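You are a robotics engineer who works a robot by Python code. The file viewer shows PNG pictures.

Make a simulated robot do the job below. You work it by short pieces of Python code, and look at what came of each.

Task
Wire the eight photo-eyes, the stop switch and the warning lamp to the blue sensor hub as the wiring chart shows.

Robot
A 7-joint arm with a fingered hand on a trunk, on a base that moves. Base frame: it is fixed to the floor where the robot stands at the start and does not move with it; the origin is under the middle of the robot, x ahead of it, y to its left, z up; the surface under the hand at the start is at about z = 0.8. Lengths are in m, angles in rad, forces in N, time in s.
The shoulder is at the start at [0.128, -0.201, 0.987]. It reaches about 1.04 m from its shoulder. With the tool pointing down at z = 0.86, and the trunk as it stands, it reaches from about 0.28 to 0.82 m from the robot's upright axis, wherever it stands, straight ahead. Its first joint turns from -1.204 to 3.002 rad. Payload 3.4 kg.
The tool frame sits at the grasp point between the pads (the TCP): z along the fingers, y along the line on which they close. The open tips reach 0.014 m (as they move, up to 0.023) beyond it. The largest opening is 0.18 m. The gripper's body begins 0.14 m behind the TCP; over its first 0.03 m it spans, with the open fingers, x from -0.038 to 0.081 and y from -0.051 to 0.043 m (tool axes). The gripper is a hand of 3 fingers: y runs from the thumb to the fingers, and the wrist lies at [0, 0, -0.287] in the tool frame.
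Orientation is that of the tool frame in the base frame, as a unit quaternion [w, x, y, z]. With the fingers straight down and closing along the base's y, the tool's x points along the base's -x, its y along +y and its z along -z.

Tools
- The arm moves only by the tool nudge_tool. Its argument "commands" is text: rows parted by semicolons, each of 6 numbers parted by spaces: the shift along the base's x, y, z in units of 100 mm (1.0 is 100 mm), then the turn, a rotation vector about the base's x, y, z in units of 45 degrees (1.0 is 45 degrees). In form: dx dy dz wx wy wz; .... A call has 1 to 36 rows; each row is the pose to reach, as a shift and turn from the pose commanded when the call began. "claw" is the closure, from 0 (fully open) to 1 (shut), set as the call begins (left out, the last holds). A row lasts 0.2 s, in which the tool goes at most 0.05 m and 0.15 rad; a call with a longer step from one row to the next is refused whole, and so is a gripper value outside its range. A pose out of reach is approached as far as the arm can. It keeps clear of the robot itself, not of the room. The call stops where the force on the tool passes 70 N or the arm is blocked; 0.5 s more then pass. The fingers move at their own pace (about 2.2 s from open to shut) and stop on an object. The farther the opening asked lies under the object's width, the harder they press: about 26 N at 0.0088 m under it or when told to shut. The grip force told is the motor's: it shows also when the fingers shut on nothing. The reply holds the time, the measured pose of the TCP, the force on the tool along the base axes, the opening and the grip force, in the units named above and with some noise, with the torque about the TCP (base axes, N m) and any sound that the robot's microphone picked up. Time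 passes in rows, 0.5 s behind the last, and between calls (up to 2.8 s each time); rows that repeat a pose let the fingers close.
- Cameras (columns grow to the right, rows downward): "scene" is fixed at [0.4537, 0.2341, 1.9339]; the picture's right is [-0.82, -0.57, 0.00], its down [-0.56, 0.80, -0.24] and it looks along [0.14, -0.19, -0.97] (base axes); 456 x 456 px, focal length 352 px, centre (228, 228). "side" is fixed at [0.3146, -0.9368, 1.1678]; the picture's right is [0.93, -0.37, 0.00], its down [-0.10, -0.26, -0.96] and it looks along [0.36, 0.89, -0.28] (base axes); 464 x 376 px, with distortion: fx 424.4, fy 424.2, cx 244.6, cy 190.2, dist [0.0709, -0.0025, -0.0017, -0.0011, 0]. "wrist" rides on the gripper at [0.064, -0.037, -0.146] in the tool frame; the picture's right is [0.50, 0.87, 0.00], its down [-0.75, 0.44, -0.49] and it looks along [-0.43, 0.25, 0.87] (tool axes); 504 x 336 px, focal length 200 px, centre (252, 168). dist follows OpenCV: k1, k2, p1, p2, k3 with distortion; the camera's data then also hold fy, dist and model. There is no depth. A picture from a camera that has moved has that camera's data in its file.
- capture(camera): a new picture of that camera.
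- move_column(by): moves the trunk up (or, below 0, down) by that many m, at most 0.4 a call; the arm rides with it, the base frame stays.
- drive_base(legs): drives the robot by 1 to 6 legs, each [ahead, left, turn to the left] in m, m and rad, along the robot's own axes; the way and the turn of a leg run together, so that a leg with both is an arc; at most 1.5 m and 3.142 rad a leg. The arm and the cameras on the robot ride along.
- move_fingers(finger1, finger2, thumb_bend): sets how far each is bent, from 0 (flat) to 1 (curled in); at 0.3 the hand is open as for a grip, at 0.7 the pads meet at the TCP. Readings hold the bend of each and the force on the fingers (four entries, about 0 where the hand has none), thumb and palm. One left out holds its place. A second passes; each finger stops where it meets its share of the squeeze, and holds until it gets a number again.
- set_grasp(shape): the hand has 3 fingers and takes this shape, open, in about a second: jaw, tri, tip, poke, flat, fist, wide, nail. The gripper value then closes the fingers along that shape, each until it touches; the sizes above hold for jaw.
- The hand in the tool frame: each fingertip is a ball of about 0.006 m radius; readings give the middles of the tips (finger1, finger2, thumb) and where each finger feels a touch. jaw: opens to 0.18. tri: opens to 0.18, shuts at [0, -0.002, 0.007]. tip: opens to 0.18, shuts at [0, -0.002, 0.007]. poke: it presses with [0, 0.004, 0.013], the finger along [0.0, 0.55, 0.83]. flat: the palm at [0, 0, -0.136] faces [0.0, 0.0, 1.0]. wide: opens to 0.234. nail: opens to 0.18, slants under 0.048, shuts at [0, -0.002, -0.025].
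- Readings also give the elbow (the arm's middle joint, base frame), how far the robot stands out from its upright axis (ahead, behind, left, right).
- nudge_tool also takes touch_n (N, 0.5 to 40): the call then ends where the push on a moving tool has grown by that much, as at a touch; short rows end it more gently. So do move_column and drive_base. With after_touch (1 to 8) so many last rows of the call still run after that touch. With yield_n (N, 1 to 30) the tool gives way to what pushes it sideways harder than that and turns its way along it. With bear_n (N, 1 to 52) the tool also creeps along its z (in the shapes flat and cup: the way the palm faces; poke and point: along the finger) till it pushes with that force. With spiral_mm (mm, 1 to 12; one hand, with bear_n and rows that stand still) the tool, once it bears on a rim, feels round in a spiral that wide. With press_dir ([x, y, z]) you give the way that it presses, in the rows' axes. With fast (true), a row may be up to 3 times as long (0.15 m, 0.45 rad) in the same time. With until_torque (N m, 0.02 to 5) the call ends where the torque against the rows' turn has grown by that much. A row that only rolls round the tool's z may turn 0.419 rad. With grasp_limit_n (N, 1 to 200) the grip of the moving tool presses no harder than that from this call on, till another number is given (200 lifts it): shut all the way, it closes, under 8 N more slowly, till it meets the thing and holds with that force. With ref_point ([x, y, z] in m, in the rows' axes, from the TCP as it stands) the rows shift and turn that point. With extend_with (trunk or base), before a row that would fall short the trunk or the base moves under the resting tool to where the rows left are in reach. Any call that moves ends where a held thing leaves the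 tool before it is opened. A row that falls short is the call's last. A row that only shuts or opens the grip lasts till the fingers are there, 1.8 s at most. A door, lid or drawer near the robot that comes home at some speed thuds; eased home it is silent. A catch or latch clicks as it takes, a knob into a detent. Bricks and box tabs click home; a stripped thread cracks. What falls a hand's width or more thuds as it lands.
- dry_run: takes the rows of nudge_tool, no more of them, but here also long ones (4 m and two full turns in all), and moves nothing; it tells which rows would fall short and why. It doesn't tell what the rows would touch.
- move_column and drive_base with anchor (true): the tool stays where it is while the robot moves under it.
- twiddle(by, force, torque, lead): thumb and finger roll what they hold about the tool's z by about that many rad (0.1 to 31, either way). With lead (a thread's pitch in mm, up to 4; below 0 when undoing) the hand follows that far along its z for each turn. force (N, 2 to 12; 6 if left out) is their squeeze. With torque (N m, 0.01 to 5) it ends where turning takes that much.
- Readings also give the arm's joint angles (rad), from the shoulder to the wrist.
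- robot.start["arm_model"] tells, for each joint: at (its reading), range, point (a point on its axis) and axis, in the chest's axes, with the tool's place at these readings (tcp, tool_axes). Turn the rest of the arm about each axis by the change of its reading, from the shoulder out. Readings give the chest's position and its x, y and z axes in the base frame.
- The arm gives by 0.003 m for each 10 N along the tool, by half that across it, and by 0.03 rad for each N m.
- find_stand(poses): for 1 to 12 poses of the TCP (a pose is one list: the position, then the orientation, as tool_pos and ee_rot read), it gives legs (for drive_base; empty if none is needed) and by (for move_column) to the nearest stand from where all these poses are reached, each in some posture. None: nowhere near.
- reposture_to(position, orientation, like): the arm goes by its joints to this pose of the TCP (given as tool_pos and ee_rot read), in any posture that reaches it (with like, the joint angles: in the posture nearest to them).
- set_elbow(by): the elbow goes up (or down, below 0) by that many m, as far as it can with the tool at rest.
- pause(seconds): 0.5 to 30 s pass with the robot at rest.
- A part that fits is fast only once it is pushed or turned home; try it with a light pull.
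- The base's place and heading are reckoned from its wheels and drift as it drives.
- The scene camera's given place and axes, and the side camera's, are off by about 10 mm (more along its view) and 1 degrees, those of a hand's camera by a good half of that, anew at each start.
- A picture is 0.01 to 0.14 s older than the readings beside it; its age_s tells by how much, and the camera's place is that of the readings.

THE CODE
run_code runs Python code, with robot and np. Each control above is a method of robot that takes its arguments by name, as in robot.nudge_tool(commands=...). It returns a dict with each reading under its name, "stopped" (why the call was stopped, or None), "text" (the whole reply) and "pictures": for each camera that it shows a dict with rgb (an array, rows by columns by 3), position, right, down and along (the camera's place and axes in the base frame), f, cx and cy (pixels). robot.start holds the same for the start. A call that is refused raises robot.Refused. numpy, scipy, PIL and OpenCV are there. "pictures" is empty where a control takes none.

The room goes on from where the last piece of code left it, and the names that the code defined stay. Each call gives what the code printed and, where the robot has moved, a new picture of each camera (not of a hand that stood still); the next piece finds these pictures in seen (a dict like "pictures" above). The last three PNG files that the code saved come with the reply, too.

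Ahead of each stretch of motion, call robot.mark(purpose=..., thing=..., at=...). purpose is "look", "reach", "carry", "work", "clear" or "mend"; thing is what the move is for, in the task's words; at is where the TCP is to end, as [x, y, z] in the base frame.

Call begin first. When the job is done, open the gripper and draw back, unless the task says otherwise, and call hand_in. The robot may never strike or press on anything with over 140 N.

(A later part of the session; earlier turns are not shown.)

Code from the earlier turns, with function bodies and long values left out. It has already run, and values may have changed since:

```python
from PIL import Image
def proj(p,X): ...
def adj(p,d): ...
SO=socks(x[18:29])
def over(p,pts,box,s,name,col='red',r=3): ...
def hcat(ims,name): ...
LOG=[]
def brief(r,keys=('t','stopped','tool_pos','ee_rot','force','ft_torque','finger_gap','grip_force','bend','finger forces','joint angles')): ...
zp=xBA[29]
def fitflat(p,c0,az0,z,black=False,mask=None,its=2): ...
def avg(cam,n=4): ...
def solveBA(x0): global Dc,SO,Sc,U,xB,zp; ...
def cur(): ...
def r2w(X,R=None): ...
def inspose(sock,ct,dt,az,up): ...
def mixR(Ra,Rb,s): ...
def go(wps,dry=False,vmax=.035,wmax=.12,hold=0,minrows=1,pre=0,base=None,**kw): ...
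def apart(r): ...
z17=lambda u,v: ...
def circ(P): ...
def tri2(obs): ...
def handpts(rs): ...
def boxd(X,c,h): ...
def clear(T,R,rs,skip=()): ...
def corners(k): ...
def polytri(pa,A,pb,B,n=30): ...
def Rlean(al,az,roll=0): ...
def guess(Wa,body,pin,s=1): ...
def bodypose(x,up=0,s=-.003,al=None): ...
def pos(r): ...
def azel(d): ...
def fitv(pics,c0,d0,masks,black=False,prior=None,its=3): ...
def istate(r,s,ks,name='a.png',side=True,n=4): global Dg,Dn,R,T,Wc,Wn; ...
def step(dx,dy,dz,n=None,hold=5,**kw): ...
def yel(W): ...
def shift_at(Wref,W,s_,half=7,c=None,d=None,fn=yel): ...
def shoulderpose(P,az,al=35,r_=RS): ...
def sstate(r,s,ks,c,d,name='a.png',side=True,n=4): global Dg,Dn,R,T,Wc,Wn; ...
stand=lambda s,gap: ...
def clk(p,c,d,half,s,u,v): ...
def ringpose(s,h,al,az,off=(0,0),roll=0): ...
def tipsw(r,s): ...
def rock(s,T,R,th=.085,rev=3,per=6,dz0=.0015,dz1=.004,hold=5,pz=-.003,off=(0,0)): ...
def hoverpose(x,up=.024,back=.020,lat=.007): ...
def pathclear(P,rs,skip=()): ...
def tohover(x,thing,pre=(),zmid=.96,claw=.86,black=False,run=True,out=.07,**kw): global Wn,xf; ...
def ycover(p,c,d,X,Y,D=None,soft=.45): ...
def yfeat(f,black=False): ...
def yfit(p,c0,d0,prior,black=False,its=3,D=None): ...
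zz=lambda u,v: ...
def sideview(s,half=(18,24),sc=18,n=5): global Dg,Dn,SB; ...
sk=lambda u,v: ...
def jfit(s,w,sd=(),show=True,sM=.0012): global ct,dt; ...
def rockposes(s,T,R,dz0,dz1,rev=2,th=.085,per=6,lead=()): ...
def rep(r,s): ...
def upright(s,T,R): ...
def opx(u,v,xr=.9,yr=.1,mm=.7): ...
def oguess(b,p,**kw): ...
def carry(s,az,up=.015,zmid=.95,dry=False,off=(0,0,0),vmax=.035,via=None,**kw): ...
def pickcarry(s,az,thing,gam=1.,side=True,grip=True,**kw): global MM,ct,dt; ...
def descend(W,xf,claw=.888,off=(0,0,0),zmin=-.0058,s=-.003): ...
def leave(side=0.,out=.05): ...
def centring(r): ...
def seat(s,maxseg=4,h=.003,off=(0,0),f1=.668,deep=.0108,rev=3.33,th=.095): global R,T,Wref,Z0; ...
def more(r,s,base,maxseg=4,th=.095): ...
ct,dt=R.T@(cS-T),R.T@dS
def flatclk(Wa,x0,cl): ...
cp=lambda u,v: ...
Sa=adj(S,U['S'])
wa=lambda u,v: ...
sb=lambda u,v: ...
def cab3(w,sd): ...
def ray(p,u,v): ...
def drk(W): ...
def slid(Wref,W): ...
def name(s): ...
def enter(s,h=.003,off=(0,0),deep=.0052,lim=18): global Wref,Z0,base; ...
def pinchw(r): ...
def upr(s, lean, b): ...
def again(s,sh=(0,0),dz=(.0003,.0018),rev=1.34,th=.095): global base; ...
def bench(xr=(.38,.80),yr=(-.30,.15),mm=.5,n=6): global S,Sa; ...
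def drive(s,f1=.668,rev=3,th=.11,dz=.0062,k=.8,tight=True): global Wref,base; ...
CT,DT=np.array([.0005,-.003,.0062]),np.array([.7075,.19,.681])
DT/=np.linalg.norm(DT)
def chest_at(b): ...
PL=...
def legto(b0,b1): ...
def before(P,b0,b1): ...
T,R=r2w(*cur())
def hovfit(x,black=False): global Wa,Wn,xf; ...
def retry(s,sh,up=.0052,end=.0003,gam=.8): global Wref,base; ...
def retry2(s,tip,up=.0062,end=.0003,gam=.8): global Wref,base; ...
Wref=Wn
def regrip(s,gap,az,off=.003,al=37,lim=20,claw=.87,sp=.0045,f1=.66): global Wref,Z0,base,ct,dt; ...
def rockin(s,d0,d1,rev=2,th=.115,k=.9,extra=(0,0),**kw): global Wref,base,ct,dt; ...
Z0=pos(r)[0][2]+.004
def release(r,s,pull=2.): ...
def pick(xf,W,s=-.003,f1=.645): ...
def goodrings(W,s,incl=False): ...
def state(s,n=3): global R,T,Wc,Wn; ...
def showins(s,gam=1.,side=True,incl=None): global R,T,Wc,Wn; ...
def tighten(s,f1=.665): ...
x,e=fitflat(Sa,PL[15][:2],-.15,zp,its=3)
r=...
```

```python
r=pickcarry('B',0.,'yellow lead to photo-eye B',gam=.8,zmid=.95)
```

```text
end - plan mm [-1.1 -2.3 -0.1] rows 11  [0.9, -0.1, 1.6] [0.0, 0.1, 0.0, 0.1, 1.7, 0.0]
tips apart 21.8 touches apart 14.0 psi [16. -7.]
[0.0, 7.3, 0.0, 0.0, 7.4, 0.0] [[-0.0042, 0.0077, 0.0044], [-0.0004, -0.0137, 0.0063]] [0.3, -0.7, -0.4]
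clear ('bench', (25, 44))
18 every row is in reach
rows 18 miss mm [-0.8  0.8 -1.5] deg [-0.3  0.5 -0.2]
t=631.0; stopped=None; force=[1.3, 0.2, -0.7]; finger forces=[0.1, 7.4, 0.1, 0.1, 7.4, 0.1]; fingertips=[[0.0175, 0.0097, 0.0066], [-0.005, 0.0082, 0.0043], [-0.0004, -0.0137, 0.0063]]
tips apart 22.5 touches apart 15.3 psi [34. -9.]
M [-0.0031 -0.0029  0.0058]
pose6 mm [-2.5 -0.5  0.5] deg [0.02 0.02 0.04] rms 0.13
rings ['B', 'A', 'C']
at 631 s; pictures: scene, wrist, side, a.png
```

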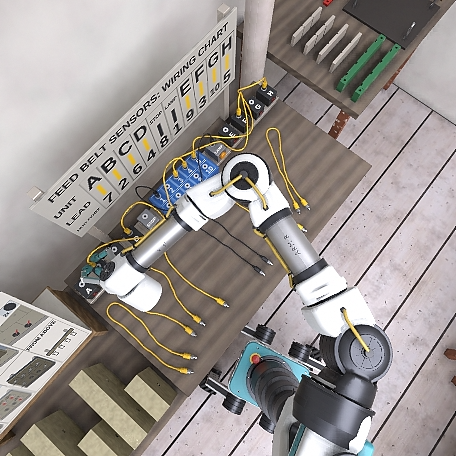

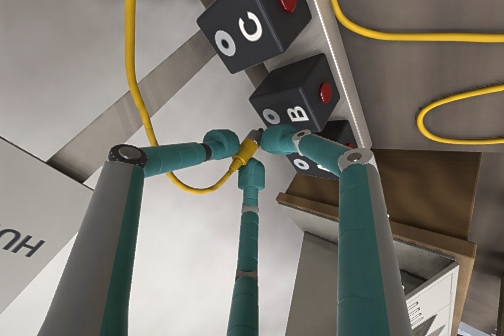

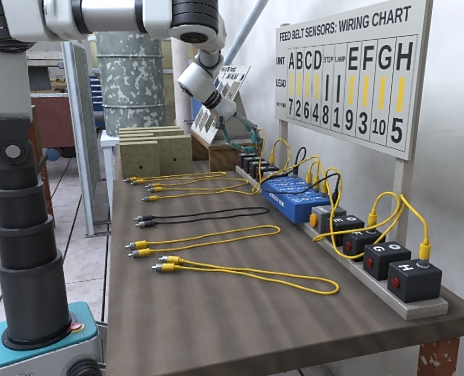

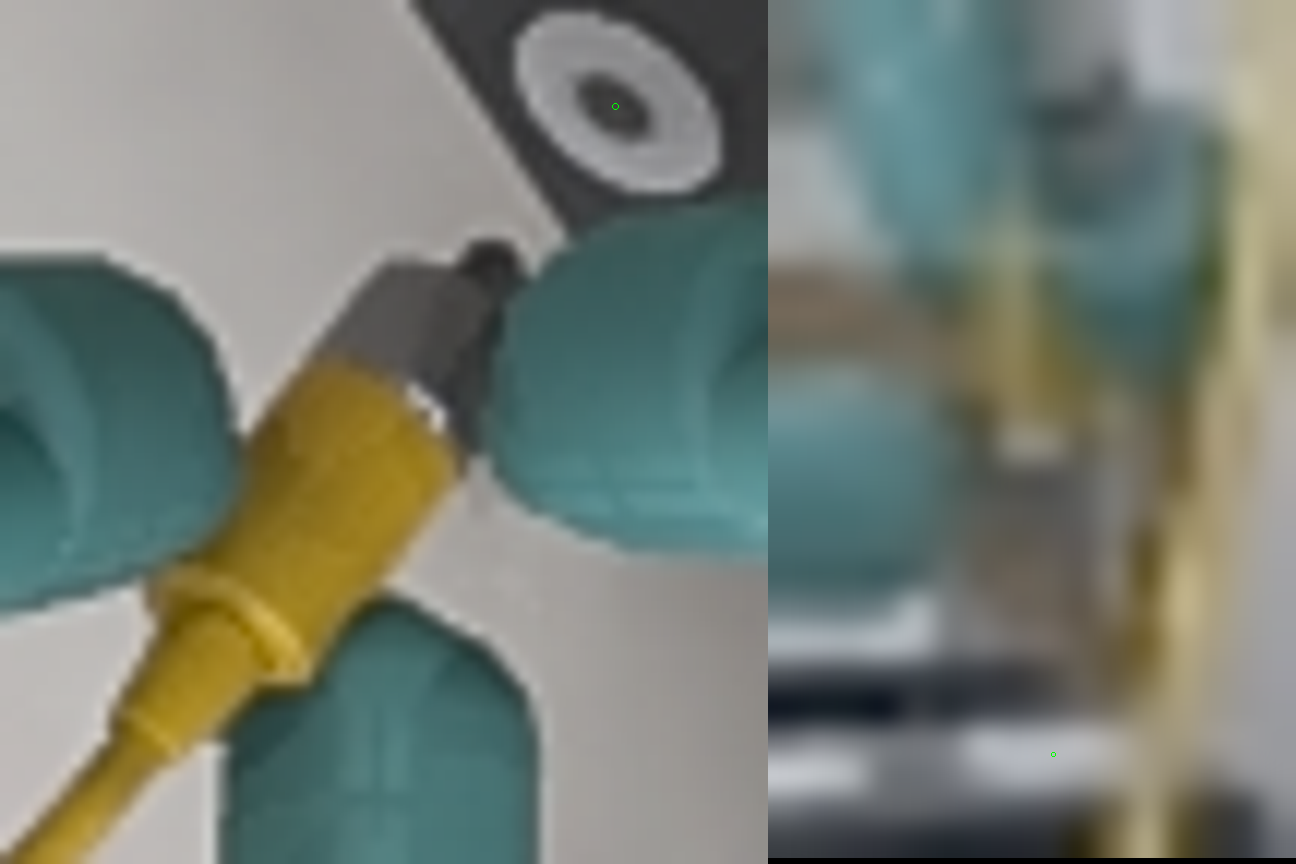

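```python
jfit('B',[(146,736),(228,635),(493,269),(388,415)],[(.010,(1036,438))],show=True); centring(r)
```

```text
res [ 0.8  0.  -0.8 -0.1  0.8 -0.2 -0.4  0.3  2.3 -1.1 -0.9 -0.1 -0.2] sd tilt 1.3
ct [ 0.0008 -0.0029  0.0085] dt [0.6637 0.2068 0.7189] alpha 44 pinch at s -4.6 tip [ 2.7  1.2 13.7] top leans [-2.4 -2. ]
axis beyond the tips line mm -0.3 finger1 gap mm 4.5
at 631 s; pictures: a.png
```

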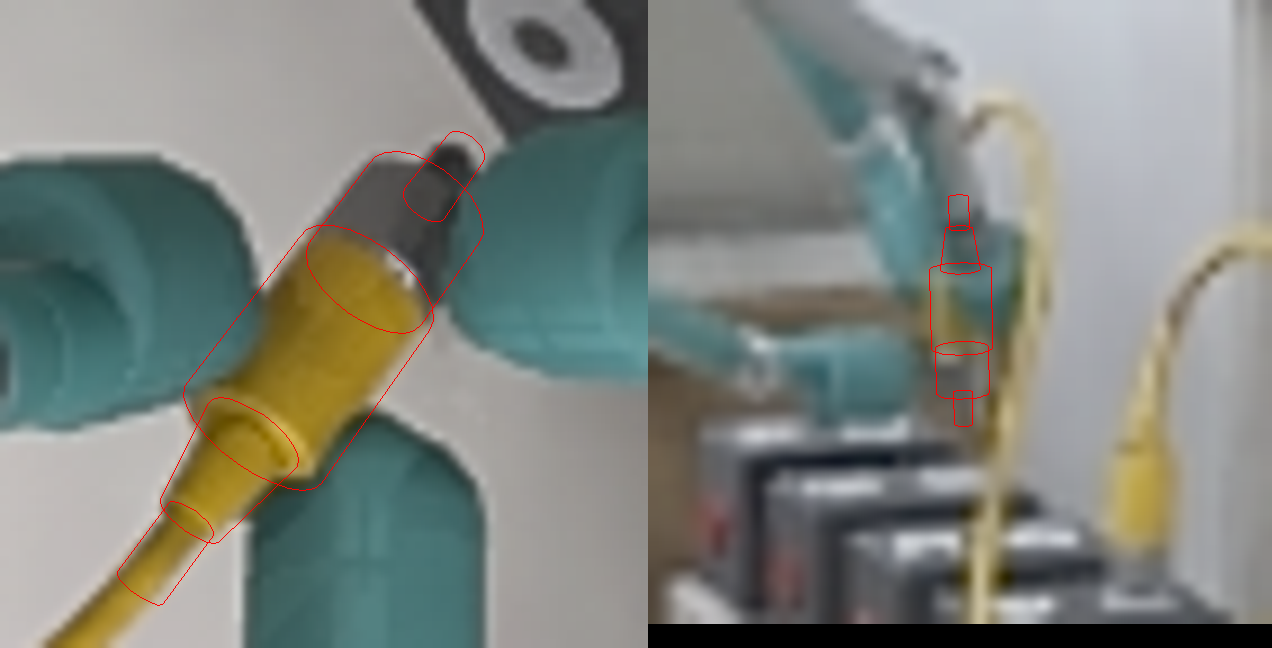

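```python
r=enter('B',off=(0,0),deep=.004,lim=24); showins('B',.7); tipsw(r,'B')
```

```text
t 633.4  z -0.9 F [-0.1, -0.29, 2.77] ff [0.0, 7.4, 8.0] slid [-0.7 -0.4] HEARD None
tips apart 22.5 touches apart 14.1 psi [ 25. -11.]
pose6 mm [-2.   0.8  0.9] deg [0.08 0.01 0.  ] rms 0.06
rings ['A', 'C']
 tips [array([-16.8,   5.1,  15.4]), array([-3.6, 12.4, 32.3]), array([ 2.6, -9.2, 32.3])]
 touch [None, array([-1.8,  8.3, 32.7]), array([ 1.9, -5.2, 31.8])]
at 633 s; pictures: scene, wrist, side, a.png
```

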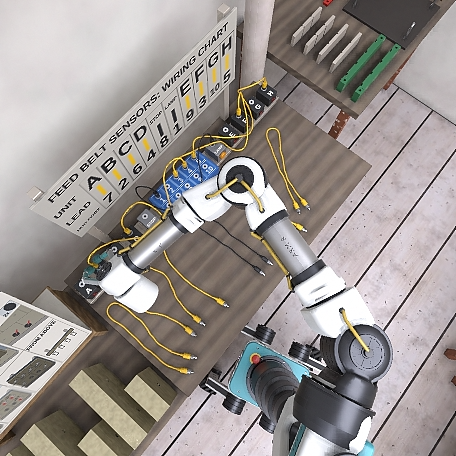

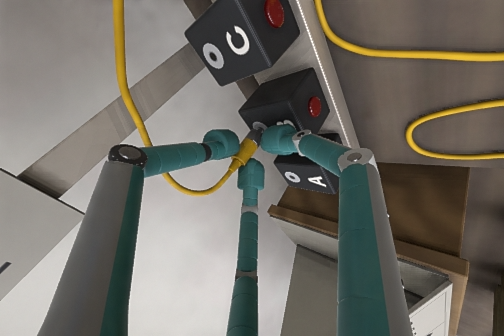

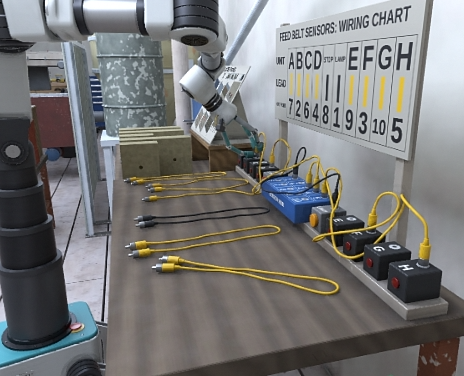

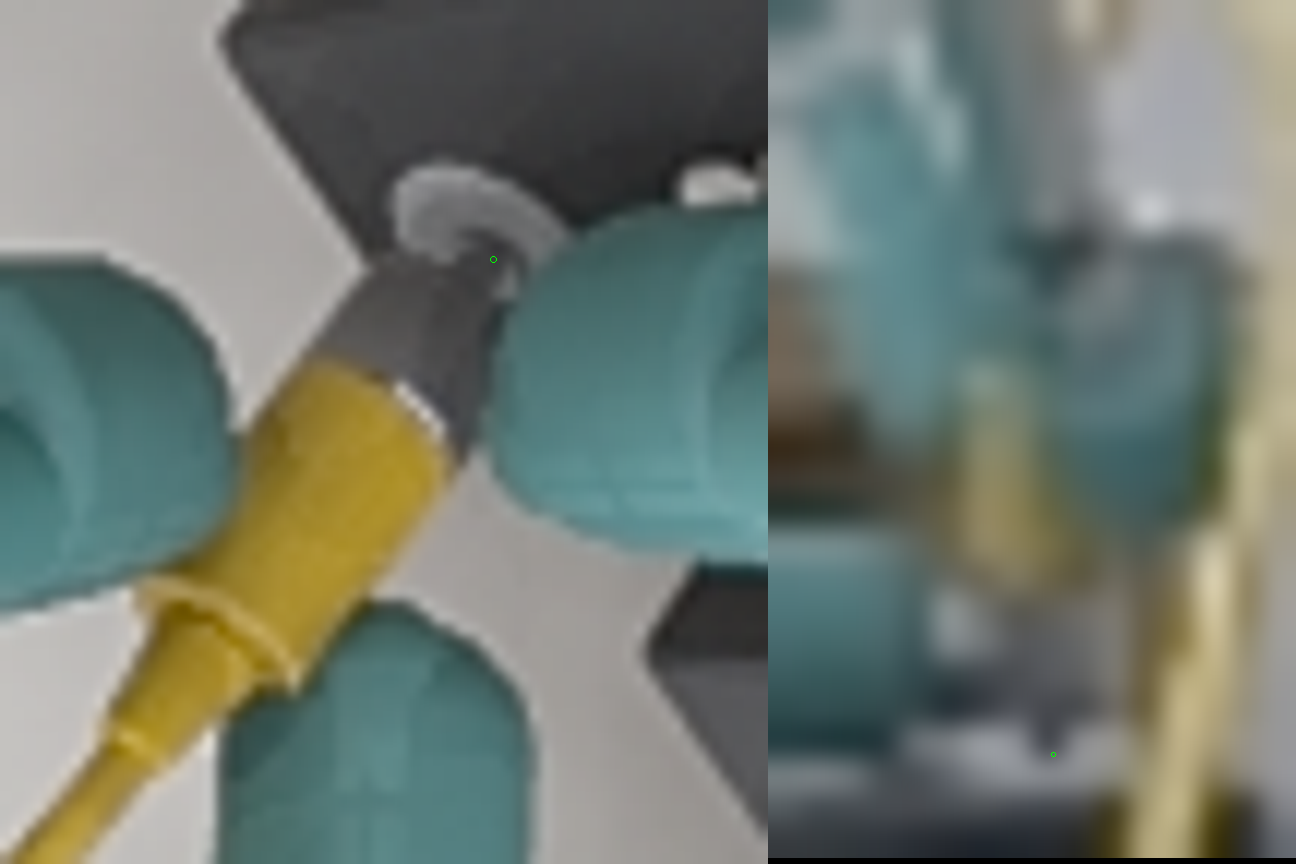

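```python
def rep(r,s):
    global SL
    try: sl=np.round(slid(Wref,avg('wrist',2)[0]),1)
    except Exception as e: sl=np.array([np.nan,np.nan])
    SL=sl; print('t',r['t'],(r['stopped'] or '')[:45],'z %.1f'%((pos(r)[0][2]-Z0)*1e3),'F',r.get('mean force') or r['force'],'ff',[r['finger forces'][i] for i in(0,1,4)],'slid',sl,'HEARD',r.get('heard')); return sl
snapped=lambda r:'snap' in str(r.get('heard'))
def finish(s,f1=.662,first=True,maxseg=2):
    r=LOG[-1]
    if first:
        z0=T[2]; r=rockin(s,.001,.003,rev=1,th=.09,k=.6); gain=(z0-T[2])*1e3+SL[0]; print('gain %.1f'%gain)
        if r['stopped'] or not gain>.8: print('NOT IN?'); return r
    r=tighten(s,f1)
    if r is None: return None
    r=rockin(s,.0012,.0058,rev=2.34,k=.8)
    for i in range(maxseg):
        if snapped(r) or r['stopped']: break
        F=r['mean force'][2]
        if F>10.5 or SL[0]<-2.5 or min(r['finger forces'][1],r['finger forces'][4])<7: print('HOLD'); break
        d0=np.clip((7.8-F)*.0008,-.001,.0015); r=rockin(s,d0,d0+.0018,rev=1.34,k=.5)
    return r
r=finish('B')
```

```text
t 635.6  z -3.8 F [0.18, -1.68, 3.84] ff [0.0, 7.5, 8.2] slid [-1.  -0.6] HEARD None
tips apart 22.2 touches apart 14.4 psi [16.  0.]
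pose6 mm [-1.1  0.7  0.1] deg [ 0.09  0.   -0.04] rms 0.05
pinch [ 0.9 -0.1 29.5] f1 tip [-16.8   3.9  12.9] rings ['A', 'C']
gain 1.4
tips apart 21.5 touches apart 13.6 psi [27. -4.]
force=[-0.5, 0.4, 3.3]; finger forces=[0.2, 9.9, 0.1, 0.1, 10.2, 0.0]; fingertips=[[0.0129, 0.0081, 0.0065], [-0.0031, 0.0097, 0.0039], [-0.0009, -0.0116, 0.0054]]
pose6 mm [-1.7  0.3  0.2] deg [ 0.13  0.   -0.06] rms 0.07
pinch [-1.6  2.2 29.3] f1 tip [-13.6   5.2  16.8] rings ['A', 'C']
t 641.1  z -8.2 F [0.06, -1.2, 8.56] ff [0.1, 10.3, 11.5] slid [-1.7 -0.9] HEARD None
tips apart 21.9 touches apart 14.8 psi [18. 20.]
pose6 mm [-1.4  0.6  1.1] deg [ 0.13 -0.   -0.04] rms 0.08
pinch [ 0.3  0.5 25.2] f1 tip [-12.4   4.2  13. ] rings ['A', 'C']
t 644.0  z -9.6 F [-0.11, -1.01, 6.21] ff [0.0, 10.3, 10.9] slid [-0.  0.] HEARD snap
tips apart 21.9 touches apart 14.4 psi [32.  8.]
pose6 mm [-1.4  0.4  0.3] deg [ 0.13 -0.   -0.06] rms 0.07
pinch [ 0.3  0.6 23.1] f1 tip [-12.3   3.7  11.3] rings ['A', 'C']
at 644 s; pictures: scene, wrist, side
```

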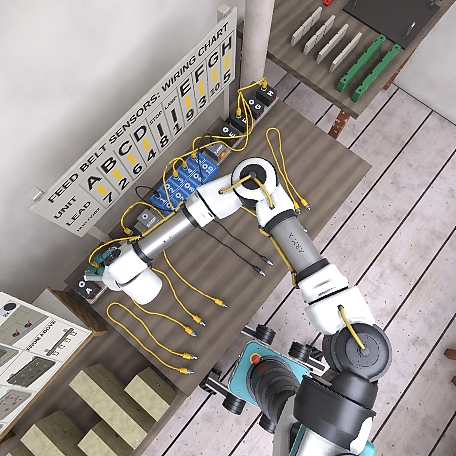

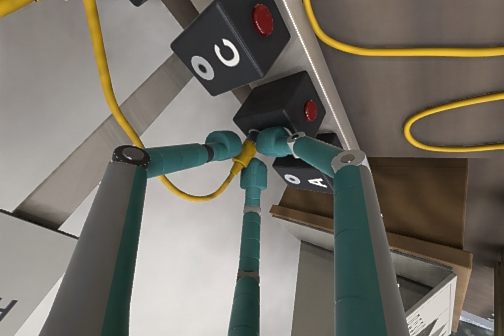

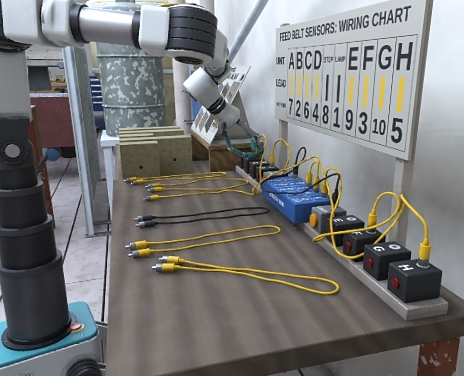

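```python
r=release(r,'B'); bench((.38,.95),(-.15,.52),.7)
```

```text
pull: F [-0.02, -0.59, -3.98] rose 2.0 HEARD None None [0.1, 10.0, 0.0, 0.0, 10.2, 0.0]
at 645 s; pictures: scene, wrist, side, a.png
```

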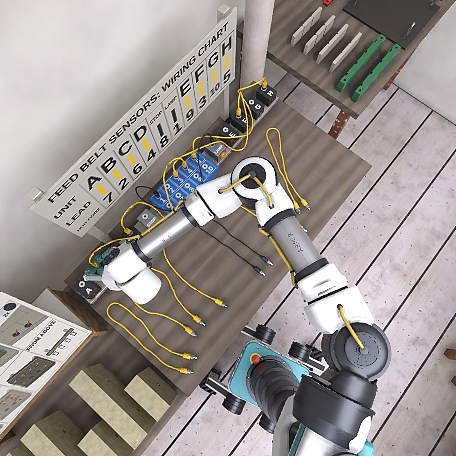

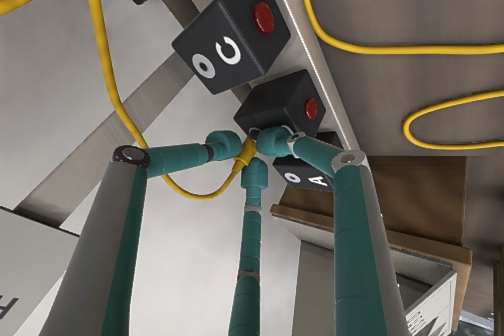

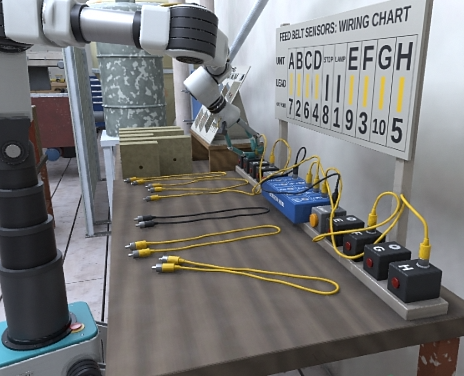

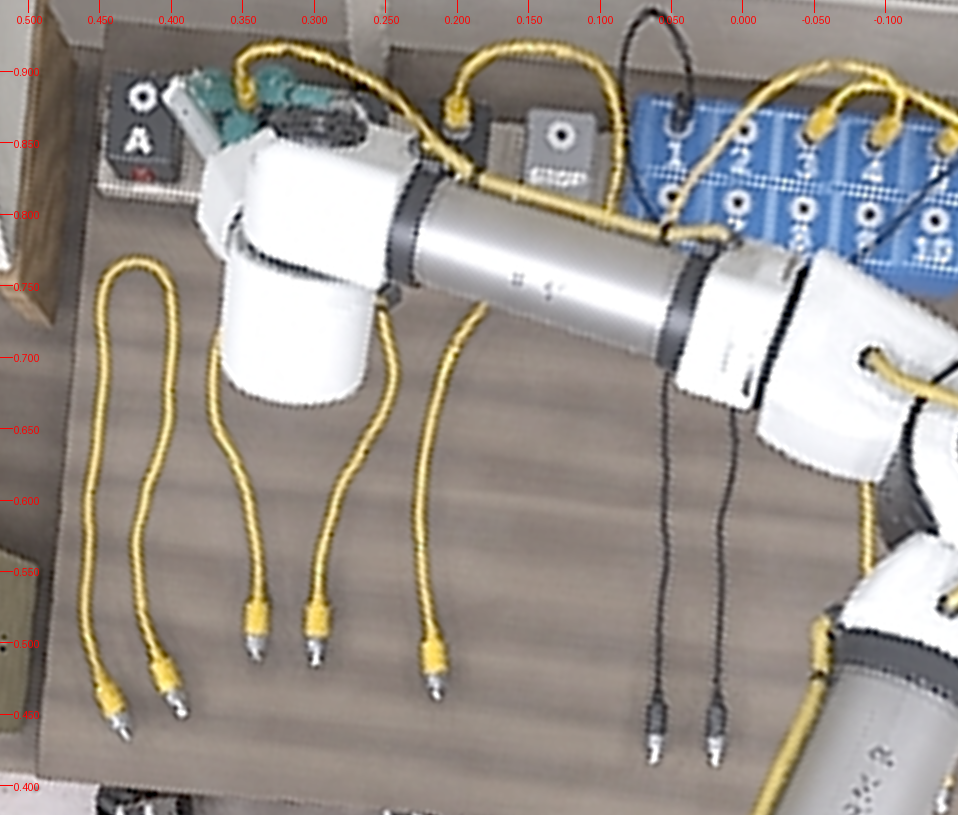

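```python
x14,e=fitflat(Sa,(.490,.216),.1,zp,its=3); print(x14,e)
Dn,_=avg('side',8); Dg=adj(Dn,U['D']); Dg['rgb']=(255*(Dn['rgb']/255.)**.7).astype(np.uint8)
ks=['2','6','7','8','9','10','STOP','C']
hcat([over(Dg,[SO[k] for k in ks],(235,125,345,215),9,None,'lime',3),over(Sa,[SO[k] for k in ks],(115,145,215,235),9,None,'lime',3)],'a.png')
```

```text
[0.4901 0.2163 0.0309] 1.3429542480695411
at 645 s; pictures: a.png
```

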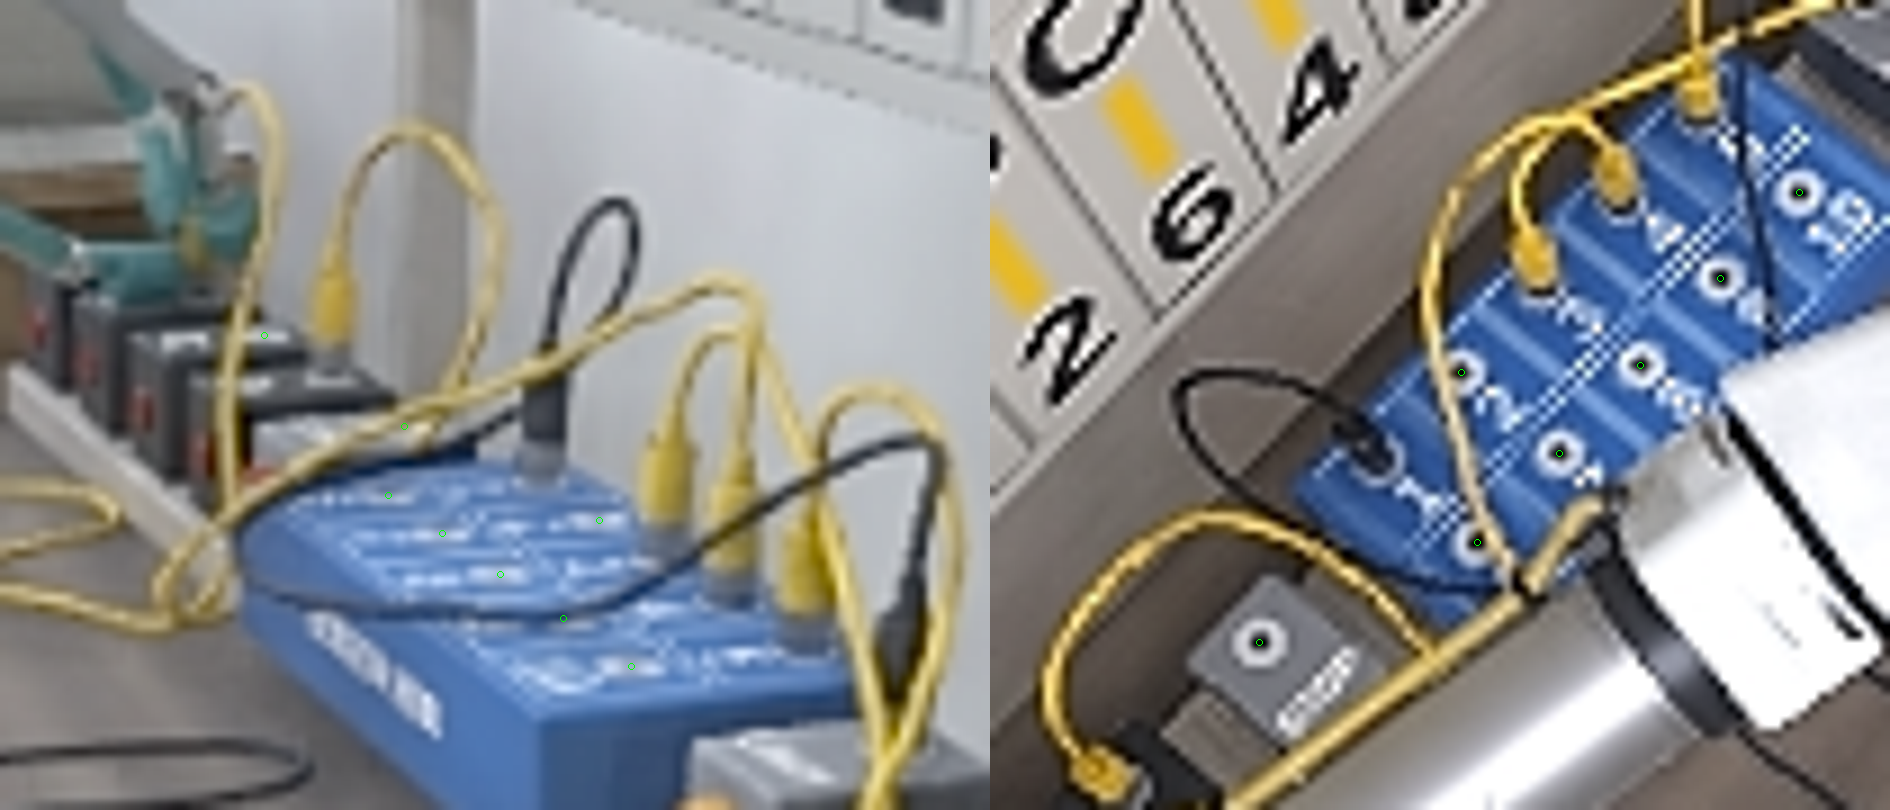

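```python
def cab(pa,A,pb,B,ref,rng=(.1,1.3)):
    P=np.concatenate([np.linspace(a,b,25) for a,b in zip(B[:-1],B[1:])]); o=[]
    for uv in A:
        X=pa['position']+np.outer(np.linspace(*rng,1500),ray(pa,*uv)); X=X[(X[:,2]>.8)&(X[:,2]<1.)]; e=np.linalg.norm(proj(pb,X)[:,None]-P[None],axis=2).min(1); i=e.argmin(); o.append(X[i]); print(np.round((X[i]-SO[ref])*1e3),'%.1f'%e[i],end=' | ')
    print(); return np.array(o)
sc_=lambda L:np.array([(115+(u-990)/9,145+v/9) for u,v in L]); sd_=lambda L:np.array([(235+u/9,125+v/9) for u,v in L])
C4=cab(Sa,sc_([(1520,130),(1460,190),(1432,270),(1437,350),(1455,430),(1475,510),(1505,575)]),Dg,sd_([(755,300),(715,283),(640,315),(550,360),(450,400),(340,450),(240,520),(160,590)]),'2')
for az in(-.45,-.3,0,.2):
    Ti,Ri=inspose(SO['2'],CT,DT,az,.015); print(az,np.round((Ti+np.array([[.0169,.01,.0068],[-.004,.008,.0044],[0,-.0142,.006]])@Ri.T-SO['2'])*1e3).tolist())
```

```text
[  9. -66.  77.] 0.3 | [ 13. -37.  75.] 0.1 | [  8. -11.  63.] 0.2 | [-6.  8. 49.] 0.1 | [-24.  26.  36.] 0.3 | [-43.  43.  23.] 0.1 | [-62.  54.  11.] 0.0 | 
-0.45 [[-10.0, 11.0, 30.0], [3.0, 11.0, 47.0], [-1.0, -11.0, 47.0]]
-0.3 [[-12.0, 10.0, 30.0], [1.0, 12.0, 47.0], [1.0, -11.0, 47.0]]
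0 [[-14.0, 6.0, 30.0], [-2.0, 12.0, 47.0], [4.0, -10.0, 47.0]]
0.2 [[-15.0, 3.0, 30.0], [-5.0, 11.0, 47.0], [6.0, -9.0, 47.0]]
at 645 s; pictures: none, as the robot has not moved
```

```python
def carry(s,az,up=.015,zmid=.95,dry=False,off=(0,0,0),vmax=.035,via=None,appr=None,**kw):
    T,R=r2w(*cur()); Ti,Ri=inspose(SO[s],ct,dt,az,up); Ti=Ti+off
    back=-np.array([np.cos(az),np.sin(az),0])
    wps=[(T+(Ti-T)*[.08,.08,0]+[0,0,(zmid-T[2])*.45],mixR(R,Ri,.1)),(np.r_[(T+(Ti-T)*.5)[:2],zmid] if via is None else np.array(via),mixR(R,Ri,.7))]
    wps+=[(Ti+back*.03+[0,0,max(.018,zmid-.012-Ti[2])],Ri)] if appr is None else [(Ti+a,Ri) for a in appr]
    wps+=[(Ti,Ri)]
    if dry: print('clear',pathclear([(T+[0,0,.01],R)]+wps,[.016,.012,.012]))
    return go(wps,dry=dry,vmax=vmax,**kw)
r=tohover(tuple(x14),'yellow lead, plug for hub port 2',pre=leave(),out=.08,zmid=.955,vmax=.04,wmax=.135,claw=.86); print(r['fingertips'])
```

```text
21 every row is in reach
clear ('bench', (23, 44))
rows 21 miss mm [-2.3 -1.2  3.1] deg [ 0.2  0.3 -0.3]
t=649.6; stopped=None; force=[-0.3, -0.6, -0.4]; joint angles=[1.349, 0.789, -1.85, 1.452, -1.112, 1.707, 1.787]
plug [0.4933 0.2171 0.0608] moved mm [3.1 0.8] deg 1.7 e [np.float64(0.91), np.float64(0.91), np.float64(0.91)]
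[[0.016, 0.0082, 0.0072], [-0.0163, 0.0092, 0.007], [0.0003, -0.0185, 0.007]]
at 650 s; pictures: scene, wrist, side, a.png
```

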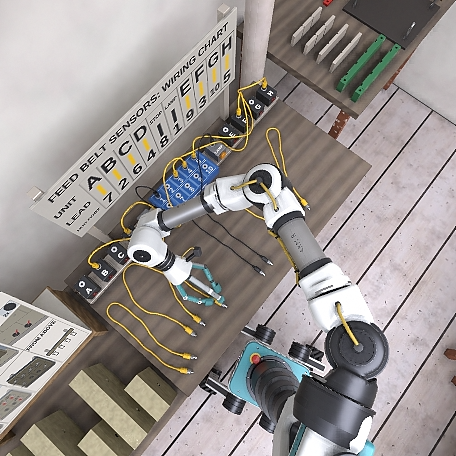

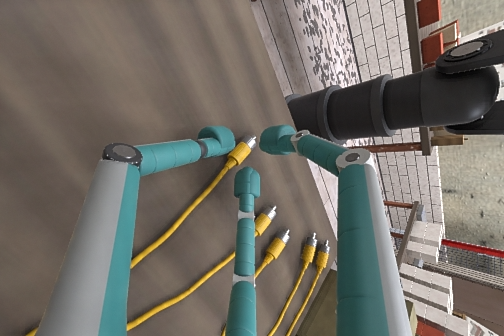

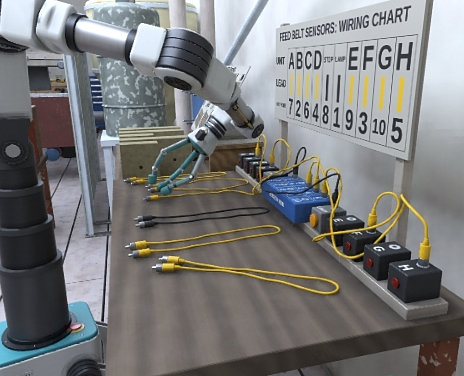

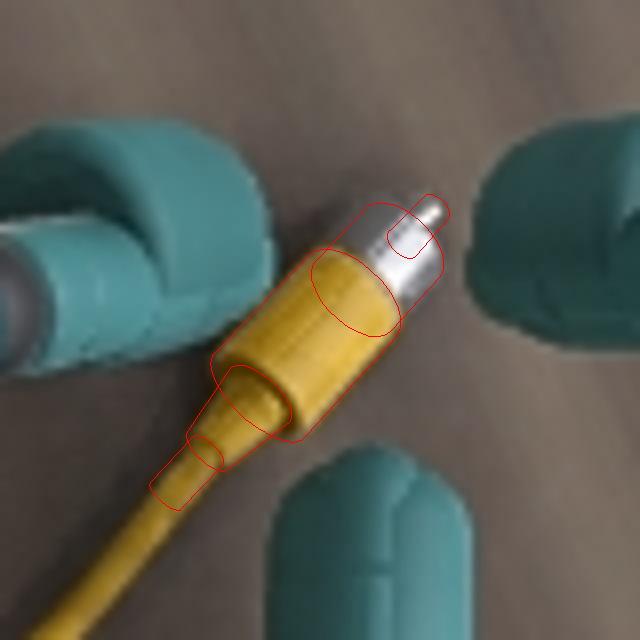

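```python
r=pickcarry('2',-.3,'yellow lead to hub port 2',gam=.8,zmid=.945,appr=[np.array([-.075,-.003,.022]),np.array([-.032,-.005,.003])])
```

```text
end - plan mm [ 0.3 -0.3 -0.5] rows 12  [-0.1, 0.0, 0.9] [0.0, 0.0, 0.0, 0.0, 1.5, 0.0]
tips apart 22.8 touches apart 14.2 psi [ 40. -10.]
[0.0, 7.9, 0.0, 0.0, 8.3, 0.0] [[-0.0039, 0.0081, 0.0028], [0.0, -0.0141, 0.0062]] [0.5, -0.4, -0.3]
clear ('plug3', (18, 45))
21 every row is in reach
rows 21 miss mm [-3.5  0.4 -0.9] deg [-0.2  0.3 -0. ]
t=658.6; stopped=None; force=[-0.9, -0.4, -1.2]; finger forces=[0.1, 7.9, 0.1, 0.0, 8.0, 0.1]; fingertips=[[0.0181, 0.0097, 0.0063], [-0.0032, 0.0076, 0.0028], [0.0, -0.0141, 0.0062]]
tips apart 22.2 touches apart 14.1 psi [ 49. -15.]
M [-0.0025 -0.0031  0.0055]
pose6 mm [-0.5  0.8  0.4] deg [ 0.08 -0.12  0.16] rms 0.95
rings ['2', '7', '6', '8', '9']
at 659 s; pictures: scene, wrist, side, a.png
```

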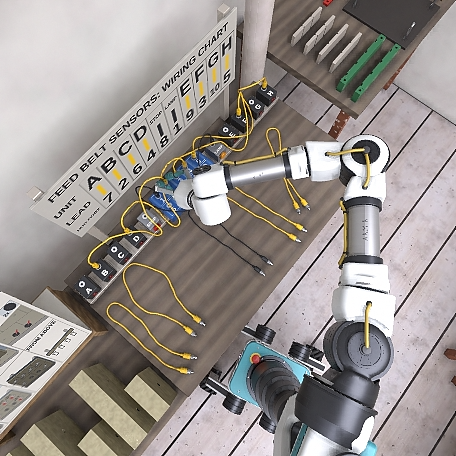

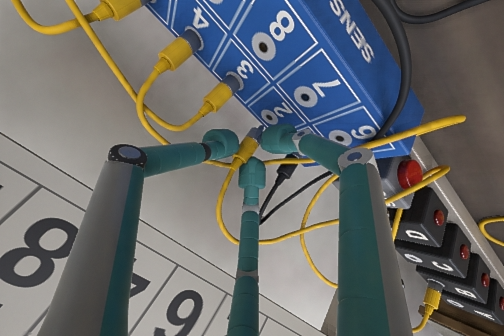

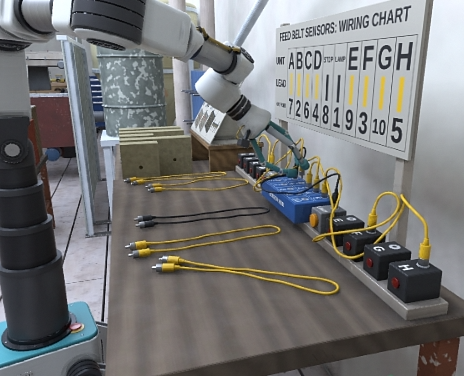

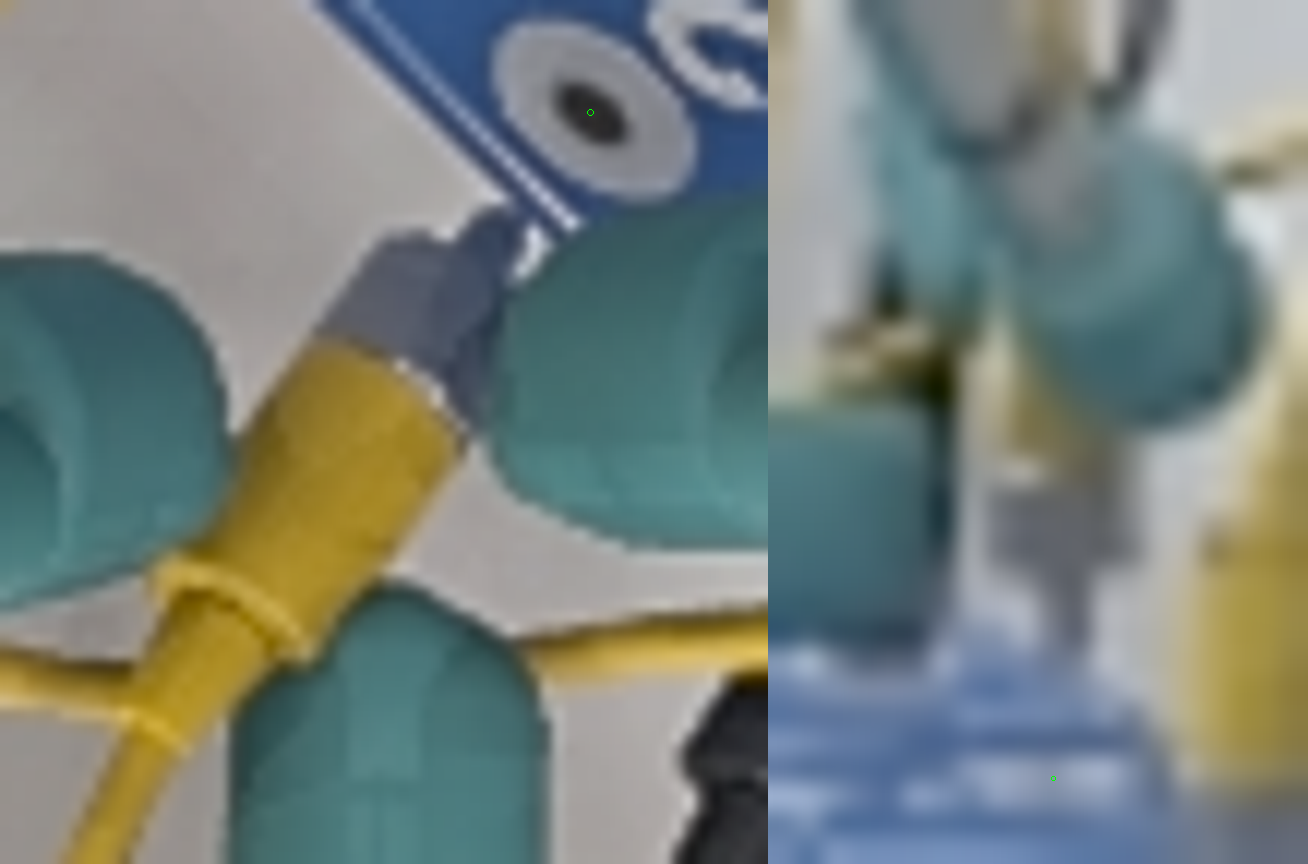

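```python
jfit('2',[(156,730),(233,613),(496,235),(392,390)],[(.010,(1068,474)),(.0215,(1069,562)),(.0272,(1070,628))],show=True); centring(r)
```

```text
res [ 0.6 -1.3 -0.4  1.5  0.2  0.  -0.8  0.4 -0.1 -0.6 -0.3  1.8 -0.5  1.2 -0.5  0.1 -0. ] sd tilt 1.3
ct [ 0.002  -0.0032  0.0093] dt [0.7013 0.1716 0.6919] alpha 46 pinch at s -5.8 tip [ 0.7 -0.2 10.8] top leans [-0.5  1.1]
axis beyond the tips line mm 0.9 finger1 gap mm 5.0
at 659 s; pictures: a.png
```

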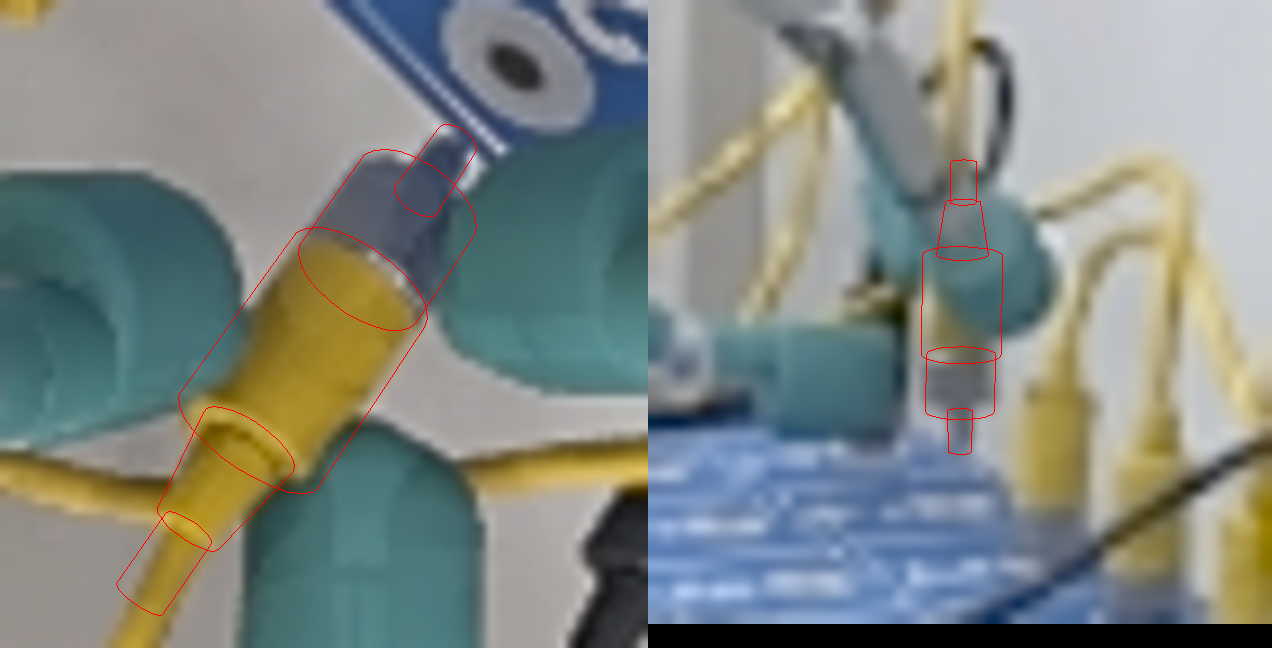

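```python
r=enter('2',off=(-.0008,0),deep=.004,lim=24); showins('2',.7); tipsw(r,'2')
```

```text
t 660.8  z -1.5 F [-0.1, -0.29, 2.59] ff [0.0, 8.1, 8.5] slid [-0.4  0. ] HEARD None
tips apart 21.7 touches apart 13.5 psi [ 31. -11.]
pose6 mm [-1.4  0.5  0.5] deg [ 0.13  0.01 -0.09] rms 0.30
rings ['7', '8', '9']
 tips [array([-15.2,  10.3,  16.3]), array([-1.8, 11.5, 34.4]), array([ -1.3, -10.2,  33.2])]
 touch [None, array([-0.9,  8. , 33.6]), array([-0.7, -5.4, 33.3])]
at 661 s; pictures: scene, wrist, side, a.png
```

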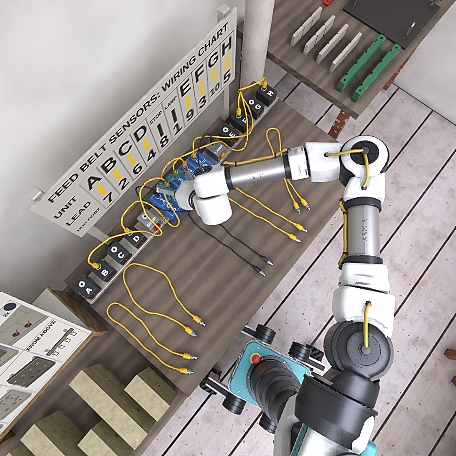

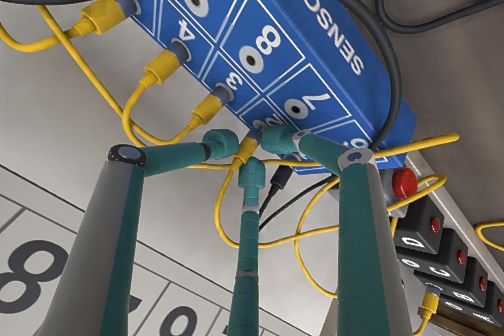

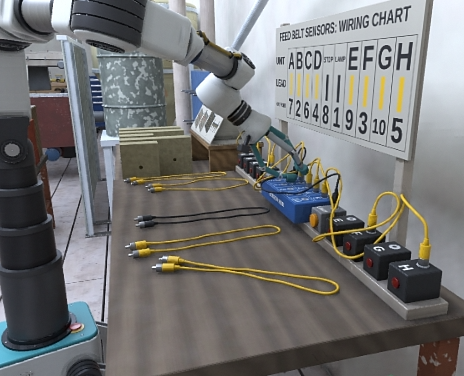

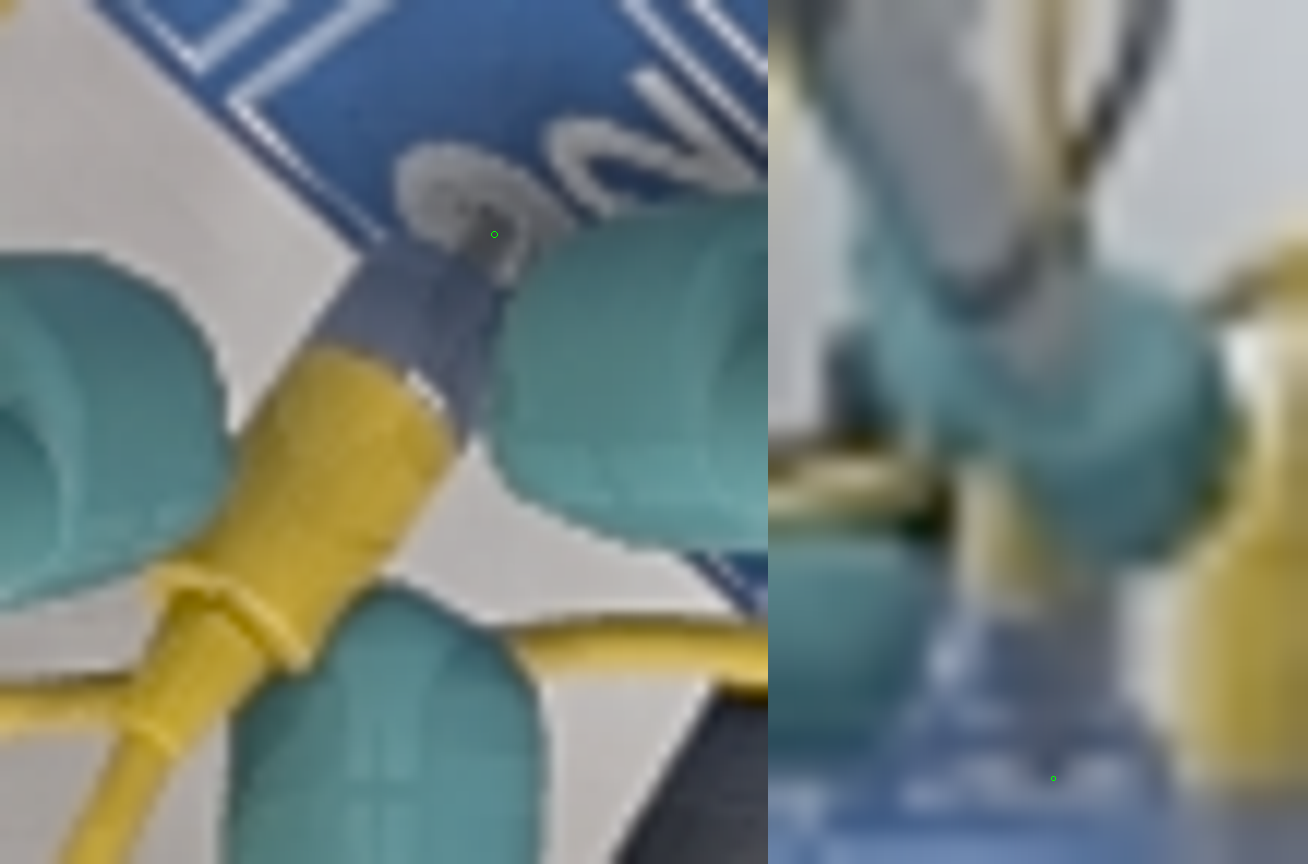

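```python
r=finish('2')
```

```text
t 663.0  z -3.2 F [-0.4, -0.46, 2.16] ff [0.0, 8.3, 8.3] slid [-0.5 -0.1] HEARD None
tips apart 21.7 touches apart 14.4 psi [ 33. -15.]
pose6 mm [-1.5  1.7 -0.8] deg [ 0.04 -0.   -0.06] rms 0.29
pinch [-0.6 -0.9 31.1] f1 tip [-15.    9.   14.7] rings ['7', '8', '9']
gain 1.3
tips apart 21.9 touches apart 15.1 psi [ 61. -19.]
force=[-0.8, 0.1, 2.4]; finger forces=[1.9, 11.2, 0.0, 0.0, 11.4, 0.0]; fingertips=[[0.0142, 0.0071, 0.0083], [-0.0015, 0.0092, 0.0023], [0.0004, -0.0122, 0.0064]]
pose6 mm [-1.8  1.4  0.7] deg [-0.03  0.03 -0.12] rms 0.36
pinch [-0.9  2.3 30.4] f1 tip [-10.4   7.7  16.7] rings ['7', '8', '9']
t 667.7  z -7.2 F [-0.82, -0.25, 6.39] ff [2.3, 11.0, 12.0] slid [-0.9  0.1] HEARD None
tips apart 22.0 touches apart 15.3 psi [ 41. -26.]
pose6 mm [-0.7  1.4  0.6] deg [ 0.09  0.01 -0.18] rms 0.28
pinch [-0.6  0.7 26. ] f1 tip [-9.6  7.8 13.9] rings ['7', '8', '9']
t 670.3  z -9.6 F [-0.1, 0.1, 8.03] ff [1.8, 11.5, 12.3] slid [-0.4  0.1] HEARD snap
tips apart 22.0 touches apart 14.6 psi [ 50. -34.]
pose6 mm [-1.8  1.7  0. ] deg [ 0.08  0.   -0.14] rms 0.28
pinch [-0.5  0.3 23.4] f1 tip [-9.9  7.6 11.1] rings ['7', '8', '9']
at 670 s; pictures: scene, wrist, side
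```

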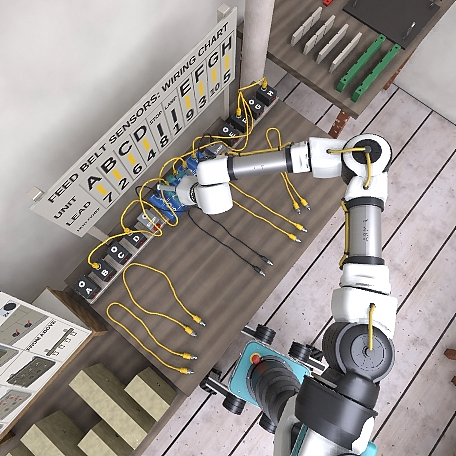

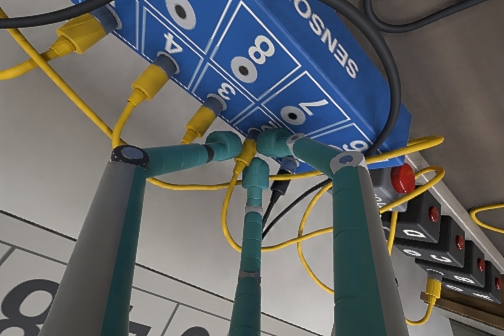

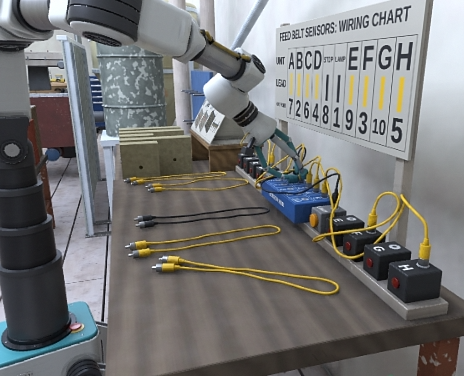

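```python
r=release(r,'2'); bench((.38,.95),(-.15,.52),.7)
x,e=fitflat(Sa,PL[17][:2],-.05,zp,its=3); print(x,e)
Image.open('a.png').save('b.png')
if e<2 and r['finger forces'][4]>3: r=tohover(tuple(x),'yellow lead, plug for photo-eye C',pre=leave(),out=.08,zmid=.97,vmax=.04,wmax=.135,claw=.865); print(r['fingertips'])
```

```text
pull: F [0.66, 2.55, -5.74] rose 1.5 HEARD None None [1.5, 11.6, 0.1, 0.0, 10.0, 0.1]
[ 0.5171  0.3403 -0.0493] 1.2664688312797514
22 every row is in reach
clear ('plug3', (1, 47))
rows 22 miss mm [-1.1  0.2  4. ] deg [ 0.1 -0.3 -0.1]
t=676.1; stopped=None; force=[-0.2, 0.2, -0.1]; joint angles=[1.372, 0.527, -1.885, 1.272, -0.976, 1.625, 1.897]
plug [ 0.5201  0.3407 -0.059 ] moved mm [3.  0.4] deg -0.6 e [np.float64(1.01), np.float64(1.01), np.float64(1.01)]
[[0.0168, 0.0093, 0.0073], [-0.017, 0.0098, 0.0061], [-0.0002, -0.0193, 0.0073]]
at 676 s; pictures: scene, wrist, side, b.png, a.png
```

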